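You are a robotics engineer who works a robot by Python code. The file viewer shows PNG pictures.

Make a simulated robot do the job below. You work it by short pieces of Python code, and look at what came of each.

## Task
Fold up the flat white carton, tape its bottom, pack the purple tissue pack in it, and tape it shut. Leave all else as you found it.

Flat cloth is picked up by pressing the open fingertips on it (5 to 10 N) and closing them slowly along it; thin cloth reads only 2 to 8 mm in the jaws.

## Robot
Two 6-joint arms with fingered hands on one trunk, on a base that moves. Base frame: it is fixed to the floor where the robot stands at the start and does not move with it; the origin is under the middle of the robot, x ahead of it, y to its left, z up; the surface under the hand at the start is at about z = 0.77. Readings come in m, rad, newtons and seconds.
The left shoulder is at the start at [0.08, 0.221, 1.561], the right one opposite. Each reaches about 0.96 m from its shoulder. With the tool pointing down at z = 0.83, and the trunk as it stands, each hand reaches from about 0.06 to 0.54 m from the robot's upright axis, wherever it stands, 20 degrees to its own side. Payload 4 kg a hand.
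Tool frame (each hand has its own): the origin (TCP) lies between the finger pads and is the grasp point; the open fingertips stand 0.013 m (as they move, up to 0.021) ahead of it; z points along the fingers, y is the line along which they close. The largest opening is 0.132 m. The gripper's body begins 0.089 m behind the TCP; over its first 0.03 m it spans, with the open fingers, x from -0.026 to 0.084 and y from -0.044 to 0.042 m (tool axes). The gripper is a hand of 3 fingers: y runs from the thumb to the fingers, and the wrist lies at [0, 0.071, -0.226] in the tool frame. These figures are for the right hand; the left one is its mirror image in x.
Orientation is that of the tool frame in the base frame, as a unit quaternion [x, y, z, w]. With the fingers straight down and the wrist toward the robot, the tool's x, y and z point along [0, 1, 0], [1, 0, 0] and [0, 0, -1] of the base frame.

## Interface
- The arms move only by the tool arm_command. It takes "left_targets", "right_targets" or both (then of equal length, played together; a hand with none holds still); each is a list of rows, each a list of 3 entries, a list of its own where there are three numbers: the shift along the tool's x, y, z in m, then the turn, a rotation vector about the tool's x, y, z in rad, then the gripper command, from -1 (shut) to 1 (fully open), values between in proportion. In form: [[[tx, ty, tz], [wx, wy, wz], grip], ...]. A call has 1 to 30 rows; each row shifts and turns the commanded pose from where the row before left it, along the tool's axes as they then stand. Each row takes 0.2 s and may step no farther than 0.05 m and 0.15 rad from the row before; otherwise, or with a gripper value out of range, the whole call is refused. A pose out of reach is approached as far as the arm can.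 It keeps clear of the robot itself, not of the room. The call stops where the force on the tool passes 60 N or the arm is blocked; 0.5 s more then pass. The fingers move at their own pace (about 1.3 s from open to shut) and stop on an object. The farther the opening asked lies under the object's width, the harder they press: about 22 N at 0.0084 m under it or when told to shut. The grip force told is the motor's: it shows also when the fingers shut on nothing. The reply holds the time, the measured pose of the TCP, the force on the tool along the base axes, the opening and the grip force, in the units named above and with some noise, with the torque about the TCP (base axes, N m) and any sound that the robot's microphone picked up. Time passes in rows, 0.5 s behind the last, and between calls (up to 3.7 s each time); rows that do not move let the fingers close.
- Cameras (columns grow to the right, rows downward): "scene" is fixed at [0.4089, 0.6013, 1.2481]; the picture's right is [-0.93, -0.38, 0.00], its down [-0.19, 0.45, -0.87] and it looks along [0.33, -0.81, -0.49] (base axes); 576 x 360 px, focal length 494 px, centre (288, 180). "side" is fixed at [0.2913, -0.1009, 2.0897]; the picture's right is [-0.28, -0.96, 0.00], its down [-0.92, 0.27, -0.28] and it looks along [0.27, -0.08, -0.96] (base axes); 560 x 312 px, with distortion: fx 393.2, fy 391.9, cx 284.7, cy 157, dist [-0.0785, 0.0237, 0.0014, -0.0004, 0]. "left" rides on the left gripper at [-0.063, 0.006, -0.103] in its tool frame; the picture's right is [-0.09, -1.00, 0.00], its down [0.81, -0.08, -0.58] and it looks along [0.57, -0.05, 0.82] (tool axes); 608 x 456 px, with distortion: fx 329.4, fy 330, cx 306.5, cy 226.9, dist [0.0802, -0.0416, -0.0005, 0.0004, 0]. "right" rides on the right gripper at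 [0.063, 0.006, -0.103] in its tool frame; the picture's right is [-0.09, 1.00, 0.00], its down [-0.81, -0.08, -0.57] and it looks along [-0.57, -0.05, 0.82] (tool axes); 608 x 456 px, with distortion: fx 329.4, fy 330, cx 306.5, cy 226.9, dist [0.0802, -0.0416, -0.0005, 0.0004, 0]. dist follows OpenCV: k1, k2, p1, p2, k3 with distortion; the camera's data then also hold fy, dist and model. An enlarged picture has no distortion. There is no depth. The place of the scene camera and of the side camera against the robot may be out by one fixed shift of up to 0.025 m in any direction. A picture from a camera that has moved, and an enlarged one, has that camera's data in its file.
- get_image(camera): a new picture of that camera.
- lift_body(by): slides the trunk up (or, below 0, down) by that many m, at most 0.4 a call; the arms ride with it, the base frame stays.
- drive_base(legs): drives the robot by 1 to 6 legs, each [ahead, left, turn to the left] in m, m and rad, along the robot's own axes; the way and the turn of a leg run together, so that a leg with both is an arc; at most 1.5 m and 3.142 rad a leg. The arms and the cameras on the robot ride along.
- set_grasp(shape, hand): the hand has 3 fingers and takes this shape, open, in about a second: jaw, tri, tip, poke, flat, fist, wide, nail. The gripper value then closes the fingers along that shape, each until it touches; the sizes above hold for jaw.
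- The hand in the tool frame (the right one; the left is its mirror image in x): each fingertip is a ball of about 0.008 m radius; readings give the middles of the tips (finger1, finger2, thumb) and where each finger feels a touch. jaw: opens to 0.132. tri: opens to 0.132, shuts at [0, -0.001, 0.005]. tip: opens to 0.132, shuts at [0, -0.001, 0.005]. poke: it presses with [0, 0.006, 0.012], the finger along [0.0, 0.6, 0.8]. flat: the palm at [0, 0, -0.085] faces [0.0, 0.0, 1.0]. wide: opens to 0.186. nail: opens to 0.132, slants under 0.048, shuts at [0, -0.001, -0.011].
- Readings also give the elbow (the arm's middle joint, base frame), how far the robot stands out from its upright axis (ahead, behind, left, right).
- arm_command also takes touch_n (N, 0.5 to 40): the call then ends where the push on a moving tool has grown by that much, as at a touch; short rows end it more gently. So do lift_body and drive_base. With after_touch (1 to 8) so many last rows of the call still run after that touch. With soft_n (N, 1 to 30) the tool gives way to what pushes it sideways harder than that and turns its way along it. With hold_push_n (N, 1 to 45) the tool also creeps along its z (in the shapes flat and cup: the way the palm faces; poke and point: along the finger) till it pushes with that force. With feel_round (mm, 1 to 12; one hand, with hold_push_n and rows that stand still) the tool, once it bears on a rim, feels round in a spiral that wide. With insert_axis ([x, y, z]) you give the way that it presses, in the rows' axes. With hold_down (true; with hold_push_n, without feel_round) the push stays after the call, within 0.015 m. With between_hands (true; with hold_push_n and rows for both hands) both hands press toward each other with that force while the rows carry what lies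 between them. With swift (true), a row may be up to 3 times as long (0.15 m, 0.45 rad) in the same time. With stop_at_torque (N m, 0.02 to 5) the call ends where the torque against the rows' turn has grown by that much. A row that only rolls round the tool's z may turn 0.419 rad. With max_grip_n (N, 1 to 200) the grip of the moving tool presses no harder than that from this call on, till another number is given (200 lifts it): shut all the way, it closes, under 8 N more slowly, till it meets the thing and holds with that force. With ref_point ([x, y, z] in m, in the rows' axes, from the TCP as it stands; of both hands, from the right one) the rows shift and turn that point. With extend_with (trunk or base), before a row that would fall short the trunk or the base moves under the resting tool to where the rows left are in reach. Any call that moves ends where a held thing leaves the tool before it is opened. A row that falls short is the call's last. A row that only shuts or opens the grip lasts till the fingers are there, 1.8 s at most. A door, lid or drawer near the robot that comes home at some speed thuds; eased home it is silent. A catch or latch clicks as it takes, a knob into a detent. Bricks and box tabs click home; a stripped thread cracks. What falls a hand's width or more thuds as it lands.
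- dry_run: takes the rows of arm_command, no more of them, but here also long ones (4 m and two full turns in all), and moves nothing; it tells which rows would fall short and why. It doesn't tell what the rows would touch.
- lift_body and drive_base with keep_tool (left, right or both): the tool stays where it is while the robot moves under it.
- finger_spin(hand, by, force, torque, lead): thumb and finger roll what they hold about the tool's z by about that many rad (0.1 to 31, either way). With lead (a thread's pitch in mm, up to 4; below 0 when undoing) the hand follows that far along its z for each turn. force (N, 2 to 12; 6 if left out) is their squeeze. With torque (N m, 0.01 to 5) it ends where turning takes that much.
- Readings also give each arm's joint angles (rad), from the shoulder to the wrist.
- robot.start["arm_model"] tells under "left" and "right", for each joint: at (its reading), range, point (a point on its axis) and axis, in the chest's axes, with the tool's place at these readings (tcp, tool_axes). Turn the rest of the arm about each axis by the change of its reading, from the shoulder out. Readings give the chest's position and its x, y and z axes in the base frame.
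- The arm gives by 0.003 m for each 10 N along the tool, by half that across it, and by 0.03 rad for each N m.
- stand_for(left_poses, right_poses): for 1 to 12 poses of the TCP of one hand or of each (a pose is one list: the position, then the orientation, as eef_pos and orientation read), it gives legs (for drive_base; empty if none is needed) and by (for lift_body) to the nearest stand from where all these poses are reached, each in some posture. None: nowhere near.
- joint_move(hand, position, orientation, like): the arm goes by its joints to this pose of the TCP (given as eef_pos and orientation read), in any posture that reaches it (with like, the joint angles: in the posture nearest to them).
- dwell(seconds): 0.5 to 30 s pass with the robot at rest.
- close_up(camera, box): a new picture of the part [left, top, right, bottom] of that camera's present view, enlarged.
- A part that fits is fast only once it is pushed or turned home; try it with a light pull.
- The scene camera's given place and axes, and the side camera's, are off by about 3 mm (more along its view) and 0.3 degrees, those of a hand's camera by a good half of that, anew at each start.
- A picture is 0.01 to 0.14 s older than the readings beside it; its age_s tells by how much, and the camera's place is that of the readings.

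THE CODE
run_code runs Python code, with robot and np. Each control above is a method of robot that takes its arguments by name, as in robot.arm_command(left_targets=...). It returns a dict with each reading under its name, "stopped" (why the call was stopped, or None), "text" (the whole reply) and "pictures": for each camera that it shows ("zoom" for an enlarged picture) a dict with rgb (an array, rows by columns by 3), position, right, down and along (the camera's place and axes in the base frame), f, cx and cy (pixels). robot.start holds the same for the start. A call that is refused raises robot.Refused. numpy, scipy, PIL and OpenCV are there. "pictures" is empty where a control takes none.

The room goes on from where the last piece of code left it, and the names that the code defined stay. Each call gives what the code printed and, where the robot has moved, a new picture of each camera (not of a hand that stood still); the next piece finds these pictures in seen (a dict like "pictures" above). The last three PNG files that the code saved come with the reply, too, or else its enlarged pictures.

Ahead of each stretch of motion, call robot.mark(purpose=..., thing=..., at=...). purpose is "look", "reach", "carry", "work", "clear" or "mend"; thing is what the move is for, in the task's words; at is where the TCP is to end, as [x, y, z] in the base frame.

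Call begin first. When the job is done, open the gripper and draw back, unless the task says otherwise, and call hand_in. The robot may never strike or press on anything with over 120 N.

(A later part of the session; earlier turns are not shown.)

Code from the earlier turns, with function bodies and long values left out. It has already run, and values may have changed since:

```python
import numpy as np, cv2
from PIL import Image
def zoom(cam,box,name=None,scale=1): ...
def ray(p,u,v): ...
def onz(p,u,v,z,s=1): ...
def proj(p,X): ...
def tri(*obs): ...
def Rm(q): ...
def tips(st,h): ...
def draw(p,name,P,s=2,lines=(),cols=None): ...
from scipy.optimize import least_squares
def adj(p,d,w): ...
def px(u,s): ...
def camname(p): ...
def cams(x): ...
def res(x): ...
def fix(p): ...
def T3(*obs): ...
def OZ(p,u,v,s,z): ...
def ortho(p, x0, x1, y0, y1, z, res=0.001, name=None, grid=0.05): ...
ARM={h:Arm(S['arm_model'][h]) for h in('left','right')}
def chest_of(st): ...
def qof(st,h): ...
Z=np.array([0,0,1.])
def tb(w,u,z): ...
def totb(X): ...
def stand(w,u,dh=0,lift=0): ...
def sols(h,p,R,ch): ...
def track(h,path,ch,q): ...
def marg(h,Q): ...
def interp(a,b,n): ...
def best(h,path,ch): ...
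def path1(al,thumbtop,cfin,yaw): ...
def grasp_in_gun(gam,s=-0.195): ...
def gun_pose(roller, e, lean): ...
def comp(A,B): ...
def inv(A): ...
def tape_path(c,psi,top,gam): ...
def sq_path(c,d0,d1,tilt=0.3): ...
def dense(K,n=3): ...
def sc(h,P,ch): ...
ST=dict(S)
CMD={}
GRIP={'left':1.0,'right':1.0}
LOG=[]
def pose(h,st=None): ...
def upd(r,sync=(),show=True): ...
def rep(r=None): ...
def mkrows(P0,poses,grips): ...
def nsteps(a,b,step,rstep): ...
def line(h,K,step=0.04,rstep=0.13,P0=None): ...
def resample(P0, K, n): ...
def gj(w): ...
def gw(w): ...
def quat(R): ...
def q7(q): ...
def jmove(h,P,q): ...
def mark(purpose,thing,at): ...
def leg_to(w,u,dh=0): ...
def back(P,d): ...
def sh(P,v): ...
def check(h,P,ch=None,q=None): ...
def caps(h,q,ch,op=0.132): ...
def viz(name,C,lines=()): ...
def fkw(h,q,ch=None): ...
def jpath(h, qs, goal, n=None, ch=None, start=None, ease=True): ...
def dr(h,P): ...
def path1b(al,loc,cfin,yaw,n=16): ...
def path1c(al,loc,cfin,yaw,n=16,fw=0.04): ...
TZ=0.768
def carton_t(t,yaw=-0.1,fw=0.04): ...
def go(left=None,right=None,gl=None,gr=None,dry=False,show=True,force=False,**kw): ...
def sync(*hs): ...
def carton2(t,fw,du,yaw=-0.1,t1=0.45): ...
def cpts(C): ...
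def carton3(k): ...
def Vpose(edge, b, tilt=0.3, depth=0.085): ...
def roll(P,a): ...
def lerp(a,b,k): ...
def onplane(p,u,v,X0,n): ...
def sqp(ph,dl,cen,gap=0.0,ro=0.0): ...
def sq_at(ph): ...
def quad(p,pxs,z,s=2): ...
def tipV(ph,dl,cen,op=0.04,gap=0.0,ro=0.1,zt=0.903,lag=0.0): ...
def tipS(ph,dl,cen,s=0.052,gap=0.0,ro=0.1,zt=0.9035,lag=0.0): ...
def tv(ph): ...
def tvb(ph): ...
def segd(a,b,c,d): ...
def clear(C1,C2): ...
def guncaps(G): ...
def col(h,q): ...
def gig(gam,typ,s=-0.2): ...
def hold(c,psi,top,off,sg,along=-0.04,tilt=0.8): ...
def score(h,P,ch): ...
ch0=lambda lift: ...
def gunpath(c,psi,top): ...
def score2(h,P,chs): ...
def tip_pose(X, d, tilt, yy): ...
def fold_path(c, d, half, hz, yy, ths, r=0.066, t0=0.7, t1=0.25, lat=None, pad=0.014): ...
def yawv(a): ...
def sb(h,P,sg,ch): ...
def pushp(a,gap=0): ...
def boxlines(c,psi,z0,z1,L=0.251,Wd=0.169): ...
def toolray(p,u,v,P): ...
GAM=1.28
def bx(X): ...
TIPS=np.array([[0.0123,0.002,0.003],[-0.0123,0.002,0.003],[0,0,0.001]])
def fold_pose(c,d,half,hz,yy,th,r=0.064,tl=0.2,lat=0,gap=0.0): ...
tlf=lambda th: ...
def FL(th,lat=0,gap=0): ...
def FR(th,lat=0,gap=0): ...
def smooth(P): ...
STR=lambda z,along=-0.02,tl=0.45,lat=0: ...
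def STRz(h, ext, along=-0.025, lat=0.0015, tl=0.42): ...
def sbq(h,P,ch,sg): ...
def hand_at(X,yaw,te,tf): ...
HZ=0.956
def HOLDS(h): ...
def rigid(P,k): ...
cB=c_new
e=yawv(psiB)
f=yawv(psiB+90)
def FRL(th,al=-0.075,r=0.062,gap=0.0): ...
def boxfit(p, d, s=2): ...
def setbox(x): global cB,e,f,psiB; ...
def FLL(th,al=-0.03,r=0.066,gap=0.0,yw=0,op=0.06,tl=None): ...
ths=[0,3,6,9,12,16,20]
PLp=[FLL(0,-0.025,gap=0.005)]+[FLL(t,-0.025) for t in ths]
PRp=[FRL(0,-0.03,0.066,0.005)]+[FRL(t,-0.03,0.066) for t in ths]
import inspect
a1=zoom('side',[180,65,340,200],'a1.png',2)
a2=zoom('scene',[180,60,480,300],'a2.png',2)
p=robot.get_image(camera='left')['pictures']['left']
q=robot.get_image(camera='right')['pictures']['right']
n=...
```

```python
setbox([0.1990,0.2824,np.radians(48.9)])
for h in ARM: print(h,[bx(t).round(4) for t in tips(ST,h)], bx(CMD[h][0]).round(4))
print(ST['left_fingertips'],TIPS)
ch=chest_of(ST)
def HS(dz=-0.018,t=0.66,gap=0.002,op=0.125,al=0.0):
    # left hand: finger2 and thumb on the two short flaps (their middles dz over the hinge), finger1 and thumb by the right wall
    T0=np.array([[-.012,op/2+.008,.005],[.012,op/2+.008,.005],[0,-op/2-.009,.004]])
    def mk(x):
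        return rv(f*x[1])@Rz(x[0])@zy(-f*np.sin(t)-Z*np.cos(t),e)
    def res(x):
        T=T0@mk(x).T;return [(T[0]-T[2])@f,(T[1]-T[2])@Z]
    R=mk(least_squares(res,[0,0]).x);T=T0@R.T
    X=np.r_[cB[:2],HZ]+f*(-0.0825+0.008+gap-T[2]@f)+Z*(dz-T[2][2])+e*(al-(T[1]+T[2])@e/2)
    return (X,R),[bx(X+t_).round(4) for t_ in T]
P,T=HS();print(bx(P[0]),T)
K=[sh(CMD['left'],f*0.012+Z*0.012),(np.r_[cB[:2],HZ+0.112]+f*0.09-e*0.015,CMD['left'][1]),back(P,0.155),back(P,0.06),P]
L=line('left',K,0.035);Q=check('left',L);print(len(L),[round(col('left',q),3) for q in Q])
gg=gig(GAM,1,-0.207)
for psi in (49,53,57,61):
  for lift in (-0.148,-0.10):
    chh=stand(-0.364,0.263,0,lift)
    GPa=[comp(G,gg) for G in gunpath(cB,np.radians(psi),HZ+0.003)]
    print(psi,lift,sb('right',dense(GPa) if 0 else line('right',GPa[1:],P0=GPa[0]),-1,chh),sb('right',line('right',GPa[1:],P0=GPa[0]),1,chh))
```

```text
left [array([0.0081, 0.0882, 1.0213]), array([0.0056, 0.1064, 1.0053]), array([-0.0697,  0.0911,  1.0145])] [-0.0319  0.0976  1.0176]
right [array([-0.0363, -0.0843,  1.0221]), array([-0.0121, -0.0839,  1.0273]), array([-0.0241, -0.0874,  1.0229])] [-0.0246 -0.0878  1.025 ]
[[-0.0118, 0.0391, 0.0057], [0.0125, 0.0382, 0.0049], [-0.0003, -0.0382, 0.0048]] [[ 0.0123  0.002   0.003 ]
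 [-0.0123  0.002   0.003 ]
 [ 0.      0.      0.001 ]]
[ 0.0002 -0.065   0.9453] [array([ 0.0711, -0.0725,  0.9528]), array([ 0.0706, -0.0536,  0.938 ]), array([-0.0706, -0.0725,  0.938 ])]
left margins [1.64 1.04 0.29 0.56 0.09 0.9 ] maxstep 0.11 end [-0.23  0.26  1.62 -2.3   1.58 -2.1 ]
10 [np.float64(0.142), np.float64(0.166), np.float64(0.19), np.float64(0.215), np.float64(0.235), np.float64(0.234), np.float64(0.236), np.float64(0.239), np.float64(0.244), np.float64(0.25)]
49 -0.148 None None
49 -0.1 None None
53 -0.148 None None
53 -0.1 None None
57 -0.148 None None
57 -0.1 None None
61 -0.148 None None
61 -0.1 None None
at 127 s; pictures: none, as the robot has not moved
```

```python
print(GAM)
for psi in (45,49,53,57,61):
  for lift in (-0.148,-0.10):
    chh=stand(-0.364,0.263,0,lift)
    GPa=[comp(G,gg) for G in gunpath(np.r_[cB[:2],0],np.radians(psi),HZ+0.003)]
    PP=[GPa[0]]+line('right',GPa[1:],P0=GPa[0])
    print(psi,lift,sb('right',PP,-1,chh),sb('right',PP,1,chh))
print(marg('left',Q[:1]),marg('left',Q[-1:]),Q.round(2))
```

```text
1.28
45 -0.148 (-0.05, [0.4, -1.3, 2.9], [1.2, -1.6, 2.6]) (0.04, [-2.7, 1.3, -0.2], [-1.9, 1.6, -0.5])
45 -0.1 (0.0, [0.5, -1.2, 2.9], [1.2, -1.5, 2.4]) (0.11, [-2.7, 1.2, -0.3], [-1.9, 1.5, -0.7])
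49 -0.148 (-0.01, [0.5, -1.4, 2.9], [1.3, -1.7, 2.6]) (0.12, [-2.7, 1.4, -0.3], [-1.9, 1.7, -0.6])
49 -0.1 (0.05, [0.5, -1.3, 2.8], [1.3, -1.6, 2.4]) (0.2, [-2.7, 1.3, -0.3], [-1.9, 1.6, -0.7])
53 -0.148 (0.04, [0.5, -1.4, 2.8], [1.3, -1.7, 2.6]) (0.2, [-2.6, 1.4, -0.3], [-1.8, 1.7, -0.6])
53 -0.1 (0.1, [0.5, -1.3, 2.8], [1.3, -1.7, 2.4]) (0.2, [-2.6, 1.3, -0.4], [-1.8, 1.7, -0.7])
57 -0.148 (0.08, [0.5, -1.4, 2.8], [1.4, -1.8, 2.5]) (0.18, [-2.6, 1.4, -0.4], [-1.8, 1.8, -0.6])
57 -0.1 (0.15, [0.5, -1.3, 2.7], [1.3, -1.7, 2.4]) (0.16, [-2.6, 1.3, -0.4], [-1.8, 1.7, -0.8])
61 -0.148 (0.13, [0.6, -1.4, 2.7], [1.4, -1.8, 2.5]) (0.13, [-2.6, 1.4, -0.4], [-1.7, 1.8, -0.6])
61 -0.1 (0.11, [0.6, -1.3, 2.7], [1.4, -1.8, 2.4]) (0.11, [-2.6, 1.3, -0.5], [-1.8, 1.8, -0.8])
[1.8635 1.0372 0.2854 0.7638 0.1549 1.0021] [1.6353 1.4147 0.948  0.5614 0.4226 0.8999] [[-0.   -0.11  2.28 -2.1   1.85 -2.  ]
 [-0.   -0.05  2.28 -2.08  1.88 -1.94]
 [-0.    0.01  2.28 -2.06  1.91 -1.89]
 [-0.08  0.09  2.21 -2.14  1.91 -1.85]
 [-0.15  0.17  2.13 -2.21  1.91 -1.82]
 [-0.17  0.18  2.04 -2.24  1.84 -1.88]
 [-0.19  0.19  1.94 -2.26  1.78 -1.94]
 [-0.2   0.21  1.83 -2.28  1.71 -2.  ]
 [-0.22  0.23  1.73 -2.29  1.65 -2.05]
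 [-0.23  0.26  1.62 -2.3   1.58 -2.1 ]]
at 127 s; pictures: none, as the robot has not moved
```

```python
P,T=HS()
K=[sh(CMD['left'],f*0.010+Z*0.015),(np.r_[cB[:2],HZ+0.114]+f*0.092-e*0.02,CMD['left'][1]),back(P,0.160),back(P,0.05)]
L=smooth(line('left',K,0.035))+line('left',[P],0.0125,P0=K[-1])
R0=CMD['right'];Rr=[sh(R0,-f*0.006),sh(R0,-f*0.011)]
mark('mend','short flaps of the carton',P[0])
r=go(left=L,right=Rr,gl=[GRIP['left'],gw(0.125)])
for h in ARM: print(h,[bx(t).round(4) for t in tips(ST,h)])
a1=zoom('side',[180,65,340,200],'a1.png',2)
```

```text
t 130.2 stopped: None
   | left_touch: [[-0.0158, 0.0778, 0.012], [0.0163, 0.078, 0.0118], [0.0044, -0.0796, 0.0107]]
   | right_touch: [[0.0125, 0.0207, -0.0019], -, -]
   | left joints allow a turn about the tool's z of: [1.047, -1.745]
   | right joints allow a turn about the tool's z of: [0.175, -1.047]
  left tb [0.2467 0.2369 0.9488] err [-1.4 -3.   3.5] rot [ 0.002 -0.007 -0.005] F [-2.3  0.9  4.4] M [ 0.08 -0.03  0.11] w 0.1253 g 0.0 q [-0.24  0.25  1.64 -2.3   1.59 -2.1 ]
  right tb [0.256  0.2018 1.0278] err [-1.3  2.9  2.8] rot [0. 0. 0.] F [ 1.2 -1.4 -0.2] M [0.03 0.03 0.04] w 0.0 g 22.0 q [-0.09  0.7   1.21  0.22 -1.9  -2.14]
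left [array([ 0.0676, -0.0739,  0.9565]), array([ 0.0692, -0.0538,  0.9419]), array([-0.0742, -0.0735,  0.9413])]
right [array([-0.0349, -0.0913,  1.0252]), array([-0.0107, -0.0924,  1.0289]), array([-0.0242, -0.0943,  1.0279])]
at 130 s; pictures: scene, right, left, side, a1.png
```

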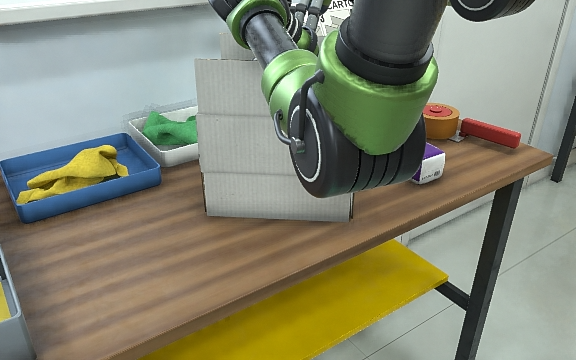

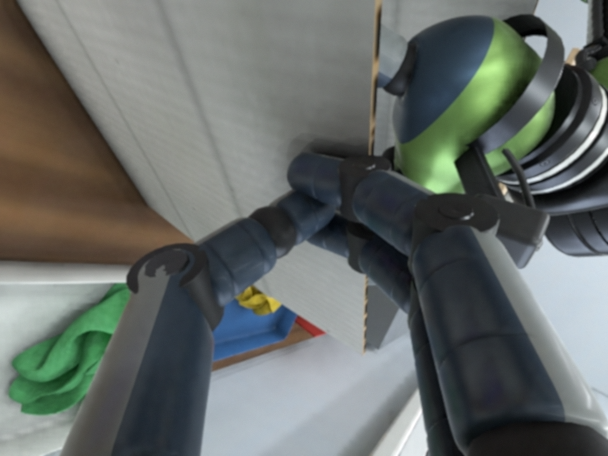

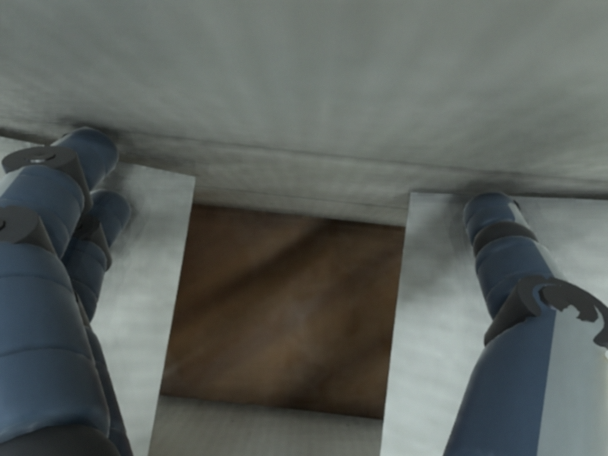

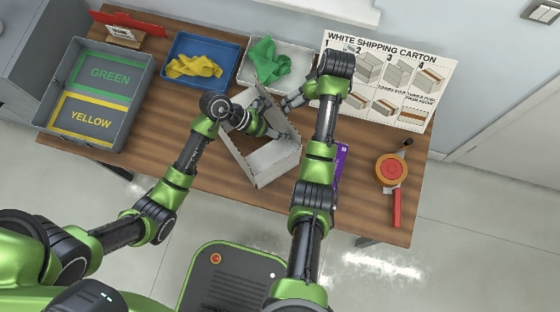

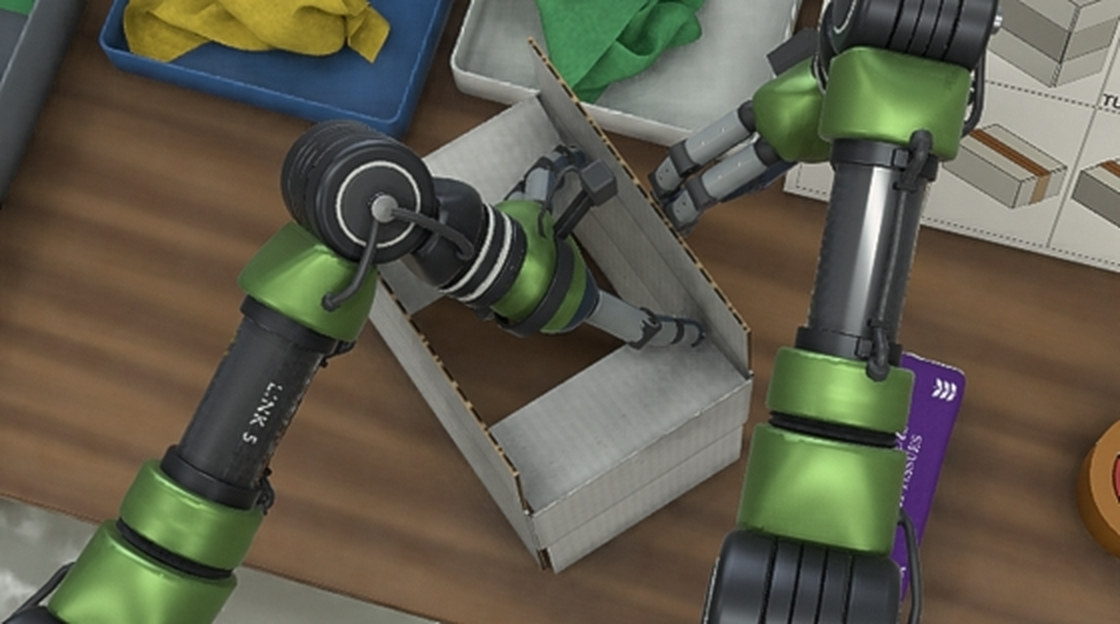

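```python
Rr=[FRL(th,-0.022,0.068) for th in (4,9,14,19,24,29)]
print(bx(CMD['right'][0]),[bx(p).round(4) for p,_ in Rr],np.linalg.norm(lg(Rr[0][1]@CMD['right'][1].T)))
L=[sh(CMD['left'],-Z*0.004)]
mark('work','long flap of the carton',Rr[-1][0])
r=go(left=L,right=Rr,touch_n=16)
for h in ARM: print(h,[bx(t).round(4) for t in tips(ST,h)])
a1=zoom('side',[180,65,340,200],'a1.png',2)
```

```text
[-0.0246 -0.0988  1.025 ] [array([-0.0226, -0.0953,  1.0259]), array([-0.0226, -0.0893,  1.0263]), array([-0.0226, -0.0833,  1.0262]), array([-0.0226, -0.0774,  1.0255]), array([-0.0226, -0.0715,  1.0243]), array([-0.0226, -0.0658,  1.0226])] 0.08620034329719366
t 132.3 stopped: None
   | left_touch: [[-0.0167, 0.0761, 0.0114], [0.0163, 0.0762, 0.0122], [-0.0004, -0.08, 0.0104]]
   | left joints allow a turn about the tool's z of: [1.047, -1.745]
   | right joints allow a turn about the tool's z of: [0.175, -1.047]
  left tb [0.2467 0.2377 0.9437] err [-1.4 -2.1  2.4] rot [ 0.004 -0.009 -0.006] F [-3.8  5.2  5.5] M [ 0.1  -0.04  0.02] w 0.1238 g 0.2 q [-0.24  0.25  1.64 -2.31  1.58 -2.11]
  right tb [0.2346 0.2216 1.0255] err [ 0.9 -0.5  2.9] rot [-0.001 -0.002 -0.004] F [ 4.6 -5.2  1.6] M [-0.06 -0.02  0.06] w 0.0 g 22.0 q [-0.14  0.58  1.44  0.17 -1.92 -2.02]
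left [array([ 0.0682, -0.0734,  0.9516]), array([ 0.0688, -0.0551,  0.9366]), array([-0.0725, -0.0722,  0.9356])]
right [array([-0.0334, -0.0638,  1.0216]), array([-0.0096, -0.0642,  1.0267]), array([-0.0233, -0.065 ,  1.0255])]
at 132 s; pictures: scene, right, left, side, a1.png
```

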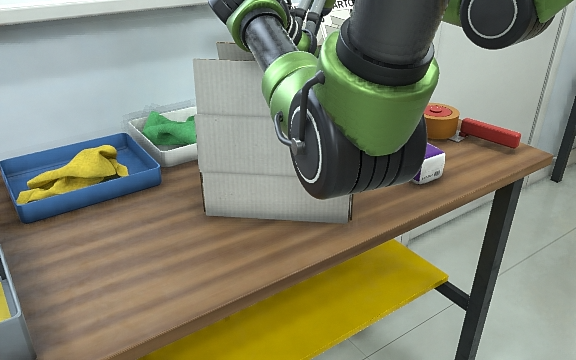

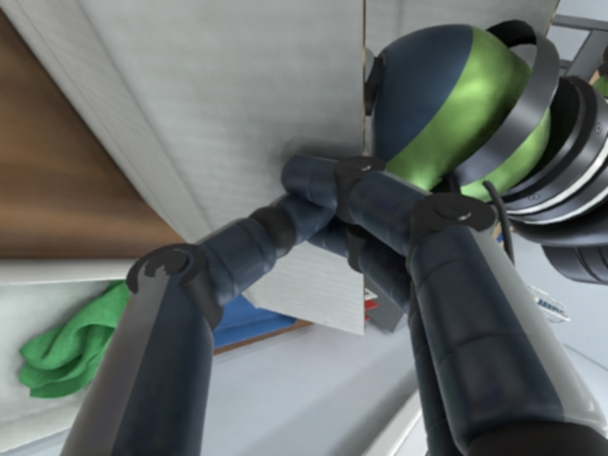

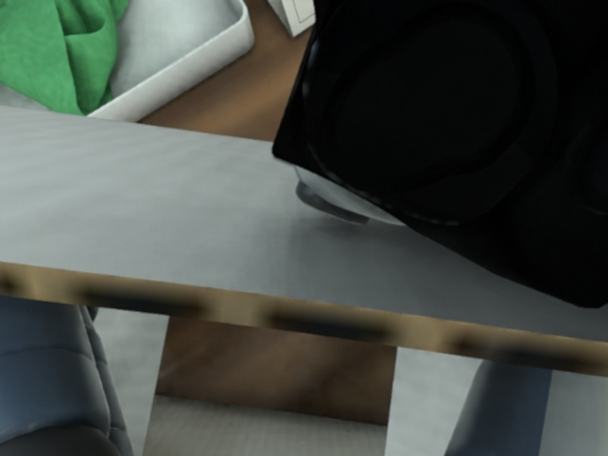

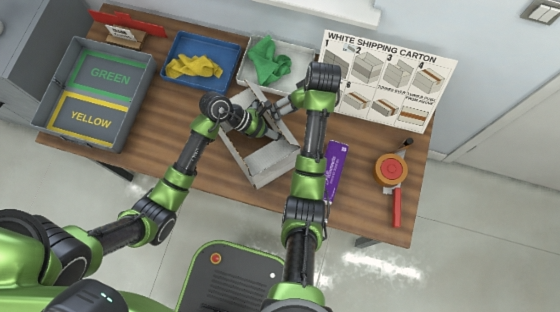

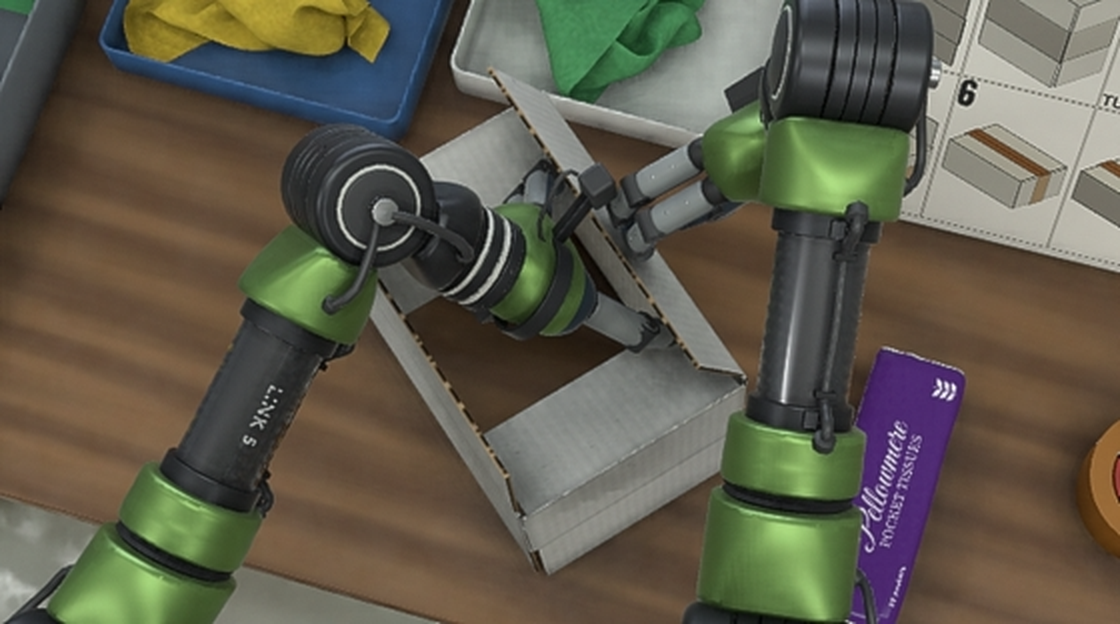

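```python
print(LOG[-1])
a1=zoom('side',[240,85,300,130],'a1.png',2)
a2=zoom('scene',[200,0,380,112],'a2.png',2)
Pl=pose('left');Pr=pose('right')
for c in ([-.084,.02,-.089],[-.084,-.01,-.089],[-.05,.02,-.089],[-.05,-.01,-.089],[-.063,.006,-.103]): print('cam',bx(Pl[0]+Pl[1]@c).round(4))
for c in ([.012,.008,.005],[.012,.025,-.02],[.012,.036,-.05],[.012,.03,-.09],[-.012,.025,-.02],[-.012,.036,-.05],[0,-.036,-.05]): print('rf',c,bx(Pr[0]+Pr[1]@c).round(4))
for F_ in ('left','right'): print(F_,np.array(ST[F_+'_force'])@np.array([e,f,Z]).T if F_+'_force' in ST else [k for k in ST])
```

```text
clock: 132.3
left_eef_pos: [0.7317, -0.1828, 0.9437]
left_orientation: [0.549, 0.769, -0.162, 0.287]
left_contact_force: [-0.4, 6.4, 5.5]
left_moment: [0.06, -0.09, 0.02]
left_gripper_width: 0.1238
left_finger_force: 0.2
left_shape: wide
left_fingertips: [[-0.012, 0.0702, 0.0053], [0.0117, 0.071, 0.0058], [0.0004, -0.0709, 0.0041]]
left_touch: [[-0.0167, 0.0761, 0.0114], [0.0163, 0.0762, 0.0122], [-0.0004, -0.08, 0.0104]]
left_joint angles: [-0.236, 0.248, 0.0, 1.637, -2.307, 1.583, -2.11]
left_elbow: [0.5027, 0.2117, 1.0587]
right_eef_pos: [0.7128, -0.1899, 1.0255]
right_orientation: [-0.064, 0.918, 0.388, 0.056]
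right_contact_force: [1.1, -6.8, 1.6]
right_moment: [-0.06, 0.02, 0.06]
right_gripper_width: 0.0
right_finger_force: 22.0
right_shape: wide
right_fingertips: [[0.0118, -0.0011, 0.0019], [-0.012, 0.0032, 0.0042], [0.0012, 0.0012, 0.001]]
right_joint angles: [-0.138, 0.579, 0.0, 1.44, 0.168, -1.925, -2.019]
right_elbow: [0.3912, -0.1655, 1.1198]
left joints allow a turn about the tool's z of: [1.047, -1.745]
right joints allow a turn about the tool's z of: [0.175, -1.047]
trunk travel left (down, up): [-0.664, 0.176]
robot x, y, heading: [0.2294, 0.1657, -0.566]
stands out: [0.691, 0.29, 0.307, 0.302]
chest position: [0.2312, 0.1621, 1.4103]
chest axes: [[0.8425, -0.5387, -0.0024], [0.5387, 0.8425, 0.0001], [0.002, -0.0014, 1.0]]
cam [ 0.0103 -0.0753  1.0667]
cam [-0.0195 -0.0773  1.0647]
cam [ 0.01   -0.0486  1.0456]
cam [-0.0199 -0.0506  1.0437]
cam [-0.0051 -0.0511  1.0637]
rf [0.012, 0.008, 0.005] [-0.0324 -0.0552  1.0258]
rf [0.012, 0.025, -0.02] [-0.0381 -0.0601  1.0551]
rf [0.012, 0.036, -0.05] [-0.0453 -0.0725  1.0837]
rf [0.012, 0.03, -0.09] [-0.0557 -0.1037  1.1072]
rf [-0.012, 0.025, -0.02] [-0.0149 -0.0651  1.0588]
rf [-0.012, 0.036, -0.05] [-0.0221 -0.0775  1.0873]
rf [0, -0.036, -0.05] [-0.0367 -0.126   1.0348]
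left ['stopped', 'text', 'clock', 'left_eef_pos', 'left_orientation', 'left_contact_force', 'left_moment', 'left_gripper_width', 'left_finger_force', 'left_shape', 'left_fingertips', 'left_joint angles', 'left_elbow', 'right_eef_pos', 'right_orientation', 'right_contact_force', 'right_moment', 'right_gripper_width', 'right_finger_force', 'right_shape', 'right_fingertips', 'right_joint angles', 'right_elbow', 'trunk travel left (down, up)', 'robot x, y, heading', 'stands out', 'chest position', 'chest axes', 'pictures', 'arm_model', "left joints allow a turn about the tool's z of", "right joints allow a turn about the tool's z of", 'left_touch', 'left hand out of reach, approached as far as the arm can', 'right_touch', 'stopped in row 9 (right hand)', 'left_mean force', 'right_mean force', 'stopped in row 8 (left hand)']
right ['stopped', 'text', 'clock', 'left_eef_pos', 'left_orientation', 'left_contact_force', 'left_moment', 'left_gripper_width', 'left_finger_force', 'left_shape', 'left_fingertips', 'left_joint angles', 'left_elbow', 'right_eef_pos', 'right_orientation', 'right_contact_force', 'right_moment', 'right_gripper_width', 'right_finger_force', 'right_shape', 'right_fingertips', 'right_joint angles', 'right_elbow', 'trunk travel left (down, up)', 'robot x, y, heading', 'stands out', 'chest position', 'chest axes', 'pictures', 'arm_model', "left joints allow a turn about the tool's z of", "right joints allow a turn about the tool's z of", 'left_touch', 'left hand out of reach, approached as far as the arm can', 'right_touch', 'stopped in row 9 (right hand)', 'left_mean force', 'right_mean force', 'stopped in row 8 (left hand)']
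at 132 s; pictures: a1.png, a2.png
```

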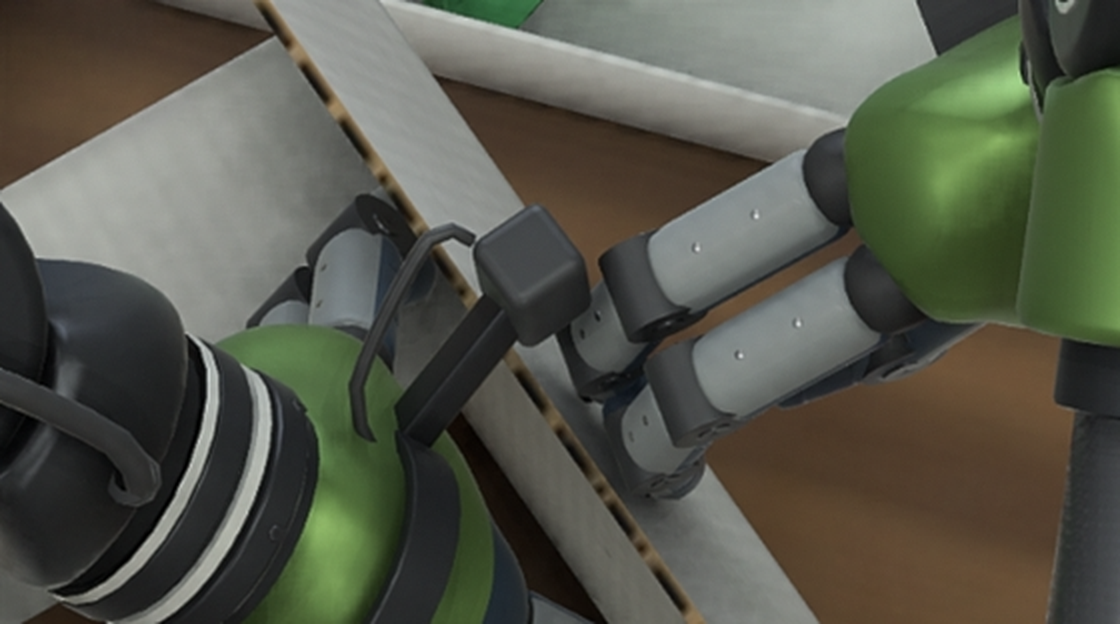

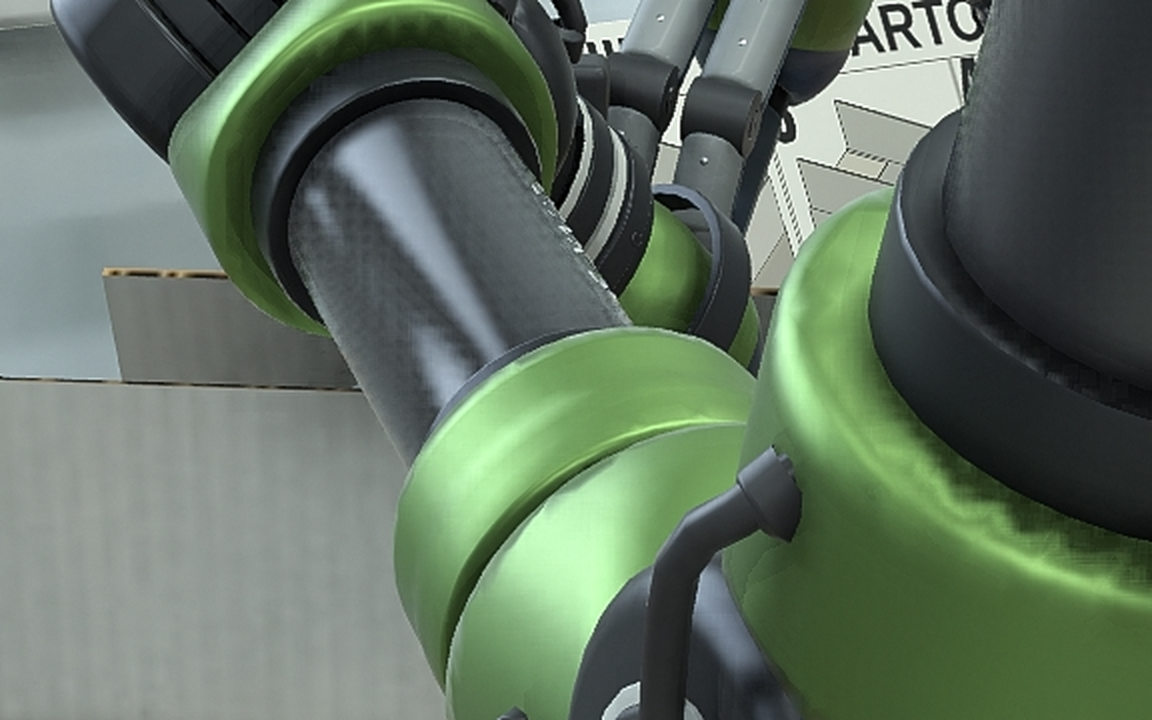

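```python
def FB(h): return (np.array(ST[h+'_contact_force'])@np.array([e,f,Z]).T).round(1), (np.array(ST[h+'_moment'])@np.array([e,f,Z]).T).round(2)
R0=CMD['right'];Rr=[(FRL(th,-0.022,r_)[0]+(R0[0]-FRL(29,-0.022,0.068)[0]),R0[1]) for th,r_ in((30,0.064),(31,0.060),(32,0.057))]
print([bx(p).round(4) for p,_ in Rr])
mark('work','long flap of the carton',Rr[-1][0])
r=go(right=Rr+[Rr[-1]]*0,touch_n=12)
for h in ARM: print(h,FB(h),[bx(t).round(4) for t in tips(ST,h)])
a1=zoom('side',[180,65,340,200],'a1.png',2)
```

```text
[array([-0.0226, -0.0667,  1.0187]), array([-0.0226, -0.0677,  1.0149]), array([-0.0226, -0.0683,  1.012 ])]
t 133.5 stopped: None
   | left_touch: [[-0.0161, 0.0761, 0.0126], [0.0157, 0.0754, 0.0133], [-0.0014, -0.0799, 0.0115]]
   | right joints allow a turn about the tool's z of: [0.175, -1.047]
  left tb [0.2466 0.2379 0.9439] err [-1.5 -2.   2.6] rot [ 0.005 -0.009 -0.004] F [-3.9  6.1  4.5] M [ 0.04 -0.03 -0.04] w 0.126 g 0.1 q [-0.24  0.25  1.64 -2.31  1.58 -2.11]
  right tb [0.2363 0.222  1.0159] err [0.7 1.5 3.9] rot [-0.001 -0.002 -0.004] F [ 3.7 -3.7  6.7] M [-0.08  0.07  0.1 ] w 0.0 g 22.2 q [-0.13  0.58  1.41  0.17 -1.9  -2.03]
left (array([2. , 6.9, 4.5]), array([ 0.  , -0.05, -0.04])) [array([ 0.0683, -0.0731,  0.9519]), array([ 0.0665, -0.0543,  0.9369]), array([-0.072 , -0.0736,  0.935 ])]
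right (array([-0.3, -5.2,  6.7]), array([-0. ,  0.1,  0.1])) [array([-0.032 , -0.0649,  1.012 ]), array([-0.0083, -0.0652,  1.0171]), array([-0.0219, -0.066 ,  1.0159])]
at 134 s; pictures: scene, right, side, a1.png
```

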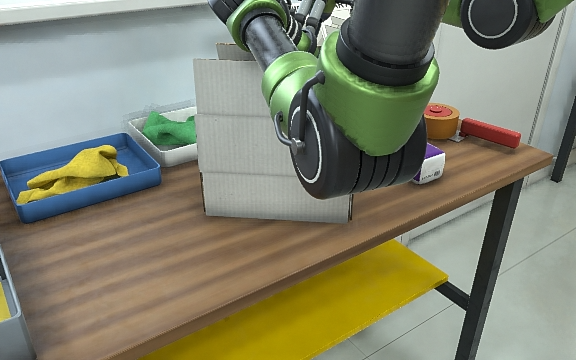

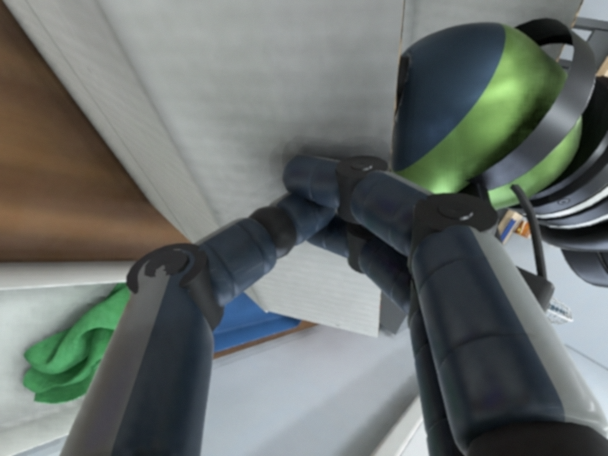

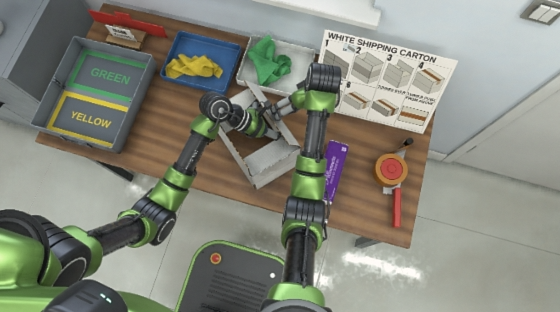

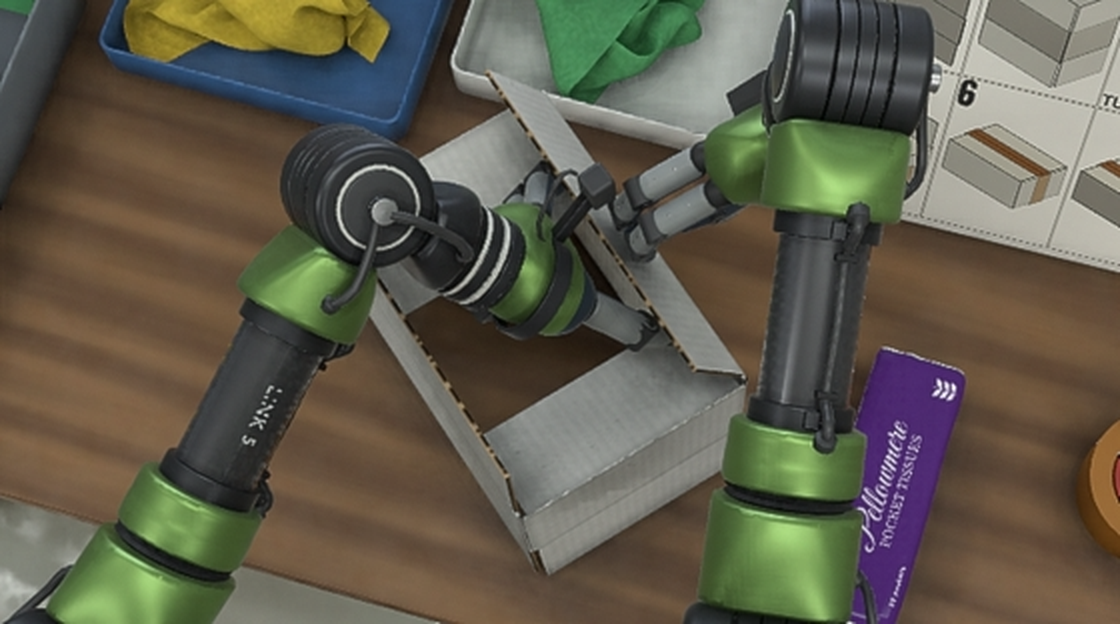

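```python
for nm,(u,v) in (('B',(695,368)),('F',(489,74))):
    for al in (25,28,31,34):
        X=bx(OZ(a1,u,v,2,HZ+0.083*np.cos(np.radians(al))));print(nm,al,X.round(4),'angle',np.degrees(np.arcsin((X[1]+0.083)/0.083)).round(1))
print('hinge B',bx(OZ(a1,745,381,2,HZ)).round(4),'N',bx(OZ(a1,524,517,2,HZ)).round(4),'Nt',bx(OZ(a1,508,477,2,HZ+.083)).round(4))
z1=zoom('right',[230,100,430,300],'z1.png',2)
print(LOG[-1])
```

```text
B 25 [-0.1206 -0.0454  1.0312] angle 27.0
B 28 [-0.1201 -0.0457  1.0293] angle 26.7
B 31 [-0.1195 -0.0462  1.0271] angle 26.4
B 34 [-0.1189 -0.0466  1.0248] angle 26.0
F 25 [ 0.1199 -0.0431  1.0312] angle 28.7
F 28 [ 0.1208 -0.0435  1.0293] angle 28.4
F 31 [ 0.1219 -0.0439  1.0271] angle 28.1
F 34 [ 0.1231 -0.0444  1.0248] angle 27.7
hinge B [-0.1258 -0.0824  0.956 ] N [-0.1249  0.0881  0.956 ] Nt [-0.1192  0.0881  1.039 ]
clock: 133.5
left_eef_pos: [0.7317, -0.1826, 0.9439]
left_orientation: [0.548, 0.769, -0.161, 0.287]
left_contact_force: [0.0, 7.2, 4.5]
left_moment: [0.02, -0.05, -0.04]
left_gripper_width: 0.126
left_finger_force: 0.1
left_shape: wide
left_fingertips: [[-0.012, 0.0702, 0.0053], [0.012, 0.0687, 0.0053], [-0.0003, -0.0706, 0.0056]]
left_touch: [[-0.0161, 0.0761, 0.0126], [0.0157, 0.0754, 0.0133], [-0.0014, -0.0799, 0.0115]]
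left_joint angles: [-0.236, 0.25, 0.0, 1.635, -2.307, 1.583, -2.11]
left_elbow: [0.5031, 0.2122, 1.057]
right_eef_pos: [0.7144, -0.1905, 1.0159]
right_orientation: [-0.064, 0.918, 0.388, 0.056]
right_contact_force: [1.2, -5.1, 6.7]
right_moment: [-0.03, 0.1, 0.1]
right_gripper_width: 0.0
right_finger_force: 22.2
right_shape: wide
right_fingertips: [[0.0118, -0.0011, 0.0019], [-0.012, 0.0032, 0.0042], [0.0012, 0.0012, 0.001]]
right_joint angles: [-0.134, 0.579, 0.0, 1.412, 0.168, -1.897, -2.028]
right_elbow: [0.39, -0.1661, 1.1177]
right joints allow a turn about the tool's z of: [0.175, -1.047]
trunk travel left (down, up): [-0.664, 0.176]
robot x, y, heading: [0.2294, 0.1657, -0.566]
stands out: [0.693, 0.29, 0.307, 0.301]
chest position: [0.2299, 0.162, 1.4124]
chest axes: [[0.8425, -0.5387, -0.0019], [0.5387, 0.8425, -0.0001], [0.0017, -0.0009, 1.0]]
at 134 s; pictures: z1.png
```

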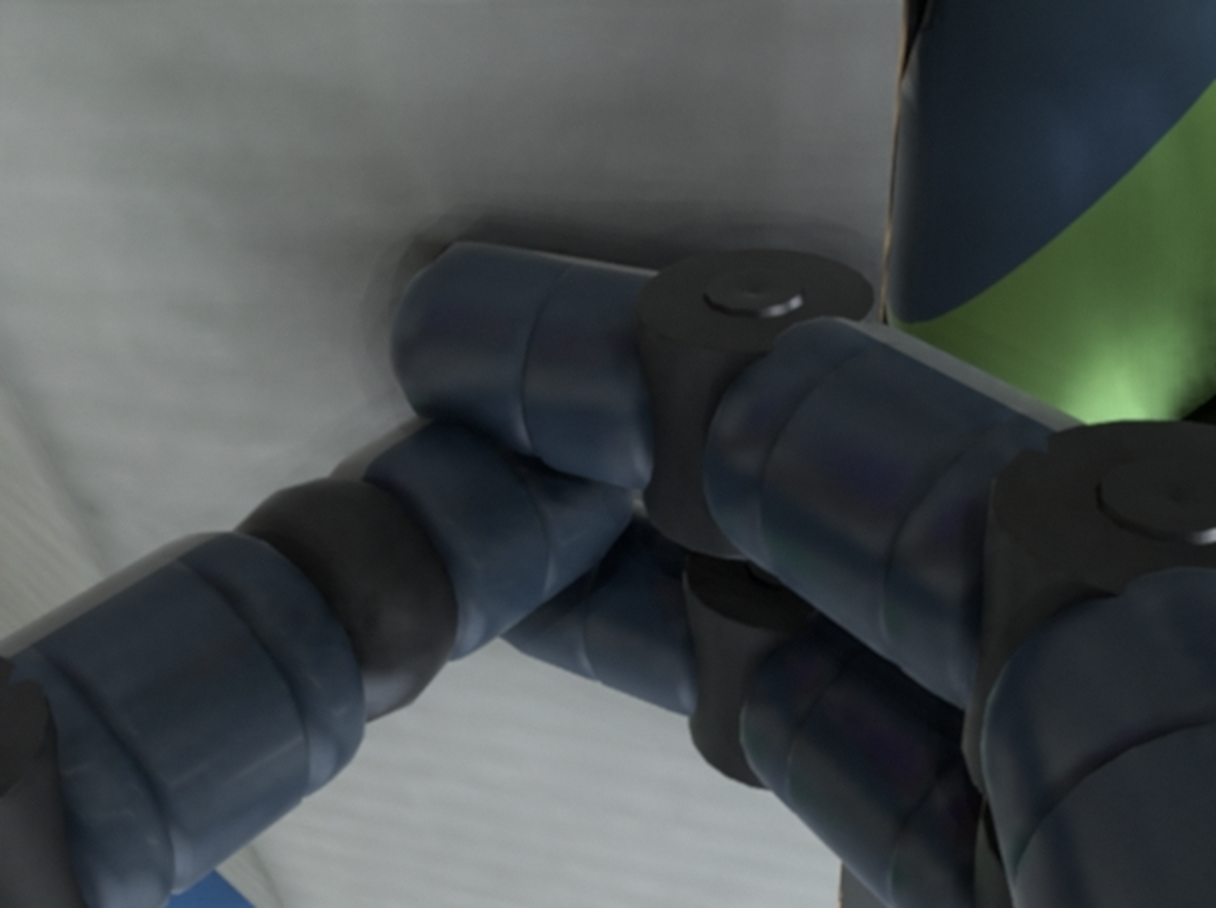

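```python
setbox([*(totb(cB+f*0.0025)[:2]),np.radians(49.2)])
def HS2(dz,f0=0.03,t=0.17):
    R=rv(f*0.0)@zy(-f*np.sin(t)-Z*np.cos(t),e)
    return np.r_[cB[:2],HZ+dz]+f*f0,R
def hcaps(h,P,op):
    s=1 if h=='right' else -1;t=lambda x,y,z:P[0]+P[1]@[x*s,y,z];o=op/2+0.008;k=0.036+op*0.28
    C=[(t(0,0,-0.12),t(0,0,-0.2),0.043),(t(0.03,0,-0.125),t(0.068,0.006,-0.108),0.018)]
    for x,sg in((.012,1),(-.012,1),(0,-1)):
        C+=[(t(x,sg*.028,-.095),t(x,sg*k,-.05),.012),(t(x,sg*k,-.05),t(x,sg*(o+0.012),-0.015),.011),(t(x,sg*(o+0.012),-0.015),t(x,sg*o,0.004),.009)]
    return C
H2=HS2(-0.012)
for al in(-0.05,-0.065,-0.08):
    print(al,[round(clear(hcaps('left',H2,0.17),hcaps('right',FRL(th,al,0.064),0)),3) for th in(10,20,30,40,50,60,70,80,90)])
L0=CMD['left']
KL=[sh(L0,Z*0.02+f*0.004),sh(L0,Z*0.042+f*0.013),HS2(0.03)]
L=[L0,L0]+line('left',KL,0.025,0.12);Q=check('left',L+[H2]);print(len(L))
Rr=[FRL(20,-0.022,0.06),FRL(11,-0.022,0.063),FRL(7,-0.04,0.066),FRL(7,-0.065,0.066)]
Q2=check('right',Rr+[FRL(th,-0.065,0.064) for th in range(10,91,10)]);print(Q2[:,4].round(2))
Rf=Rr+[Rr[-1]]*(len(L)-len(Rr))
print([round(clear(hcaps('left',a,0.15),hcaps('right',b,0)),3) for a,b in zip(L,Rf)])
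ch=chest_of(ST);print([round(clear(caps('left',Q[-1],ch)[:5],caps('right',q,ch,0)[:5]),3) for q in Q2])
```

```text
-0.05 [np.float64(0.057), np.float64(0.048), np.float64(0.04), np.float64(0.034), np.float64(0.031), np.float64(0.03), np.float64(0.03), np.float64(0.032), np.float64(0.03)]
-0.065 [np.float64(0.066), np.float64(0.058), np.float64(0.051), np.float64(0.046), np.float64(0.044), np.float64(0.044), np.float64(0.04), np.float64(0.032), np.float64(0.028)]
-0.08 [np.float64(0.077), np.float64(0.069), np.float64(0.063), np.float64(0.059), np.float64(0.056), np.float64(0.047), np.float64(0.039), np.float64(0.033), np.float64(0.028)]
left margins [ 1.64  1.41  0.82  0.51 -0.13  0.88] maxstep 0.1 end [-0.2   0.33  1.63 -2.35  2.06 -1.79]
9
right margins [1.63 1.43 0.77 2.62 0.03 0.9 ] maxstep 0.09 end [-0.24  0.28  1.79 -0.08 -1.77 -1.99]
[-1.89 -1.9  -1.93 -1.98 -1.97 -1.97 -1.96 -1.94 -1.92 -1.89 -1.86 -1.82 -1.77]
[np.float64(0.005), np.float64(0.012), np.float64(0.034), np.float64(0.029), np.float64(0.041), np.float64(0.054), np.float64(0.068), np.float64(0.079), np.float64(0.082)]
[np.float64(0.164), np.float64(0.177), np.float64(0.187), np.float64(0.195), np.float64(0.191), np.float64(0.177), np.float64(0.164), np.float64(0.151), np.float64(0.138), np.float64(0.127), np.float64(0.117), np.float64(0.108), np.float64(0.102)]
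at 134 s; pictures: none, as the robot has not moved
```

```python
ch=chest_of(ST);qL=qof(ST,'left');qR=qof(ST,'right')
def HS2(dz,f0=0.03,t=0.17,yw=0):
    return np.r_[cB[:2],HZ+dz]+f*f0,Rz(np.radians(yw))@zy(-f*np.sin(t)-Z*np.cos(t),e)
for dl in(0,0.05,0.1):
    c2=(ch[0]+Z*dl,ch[1]);out=[]
    for t in(0.17,0.26,0.35):
        for yw in(0,12):
            Q=track('left',line('left',[HS2(0.028,0.025,t,yw),HS2(-0.012,0.025,t,yw)],0.02,0.1),c2,qL);out.append((t,yw,Q[:,4].max().round(2),Q[-1,4].round(2)))
    Q2=track('right',Rr+[FRL(th,-0.065,0.064) for th in range(10,91,10)],c2,qR)
    print(dl,[tuple(float(v) for v in o) for o in out],marg('right',Q2).round(2))
```

```text
0 [(0.17, 0.0, 2.13, 2.06), (0.17, 12.0, 2.01, 1.93), (0.26, 0.0, 2.08, 2.01), (0.26, 12.0, 1.95, 1.88), (0.35, 0.0, 2.03, 1.96), (0.35, 12.0, 1.9, 1.82)] [1.63 1.43 0.77 2.62 0.03 0.9 ]
0.05 [(0.17, 0.0, 2.04, 1.96), (0.17, 12.0, 1.91, 1.83), (0.26, 0.0, 1.99, 1.91), (0.26, 12.0, 1.86, 1.78), (0.35, 0.0, 1.94, 1.86), (0.35, 12.0, 1.8, 1.72)] [1.63 1.39 0.72 2.63 0.15 0.86]
0.1 [(0.17, 0.0, 1.94, 1.85), (0.17, 12.0, 1.81, 1.73), (0.26, 0.0, 1.89, 1.81), (0.26, 12.0, 1.76, 1.68), (0.35, 0.0, 1.84, 1.76), (0.35, 12.0, 1.7, 1.62)] [1.63 1.36 0.58 2.63 0.29 0.83]
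at 134 s; pictures: none, as the robot has not moved
```

```python
L0=CMD['left']
KL=[sh(L0,Z*0.02+f*0.004),sh(L0,Z*0.042+f*0.014),HS2(0.028,0.020,0.23,13)]
L=[L0]+line('left',KL,0.025,0.12);Q=check('left',L+[HS2(-0.012,0.02,0.23,13)]);print(len(L))
Rr=[FRL(17,-0.022,0.06),FRL(9,-0.025,0.063),FRL(6,-0.045,0.065),FRL(6,-0.065,0.065)]
mark('mend','short flaps of the carton',L[-1][0])
g0=GRIP['left']
r=go(left=L,right=Rr,gl=[g0,g0,g0,gw(0.14),gw(0.165)])
for h in ARM: print(h,FB(h),[bx(t).round(4) for t in tips(ST,h)])
print(ST['left_fingertips'])
a1=zoom('side',[180,65,340,200],'a1.png',2)
```

```text
left margins [1.64 1.41 0.78 0.5  0.05 0.88] maxstep 0.13 end [-0.21  0.27  1.71 -2.37  1.88 -1.64]
7
t 135.5 stopped: None
   | left joints allow a turn about the tool's z of: [0.0, -1.396]
   | right joints allow a turn about the tool's z of: [0.0, -1.047]
  left tb [0.1821 0.2954 0.9854] err [ 0.1 -1.8  1.4] rot [-0.004 -0.004 -0.007] F [-0.6  0.4 -0.1] M [ 0.01 -0.02 -0.03] w 0.1658 g 0.0 q [-0.21  0.3   1.81 -2.34  1.96 -1.56]
  right tb [0.2231 0.1753 1.0259] err [-1.7  1.8  2.8] rot [ 0.003 -0.004 -0.006] F [0.2 0.8 0.2] M [ 0.03 -0.01  0.02] w 0.0 g 21.2 q [-0.03  0.59  1.39  0.25 -2.   -2.09]
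left (array([-0.1,  0.8, -0.1]), array([-0.01, -0.02, -0.03])) [array([0.0887, 0.0282, 0.9922]), array([0.0836, 0.0506, 0.9874]), array([-0.0911,  0.0003,  0.9919])]
right (array([0.7, 0.4, 0.2]), array([ 0.01, -0.03,  0.02])) [array([-0.0754, -0.0855,  1.0222]), array([-0.0525, -0.0881,  1.0271]), array([-0.0662, -0.0889,  1.0261])]
[[-0.0118, 0.0898, -0.0043], [0.0117, 0.0898, -0.005], [0.0001, -0.0917, -0.0065]]
at 136 s; pictures: scene, right, left, side, a1.png
```

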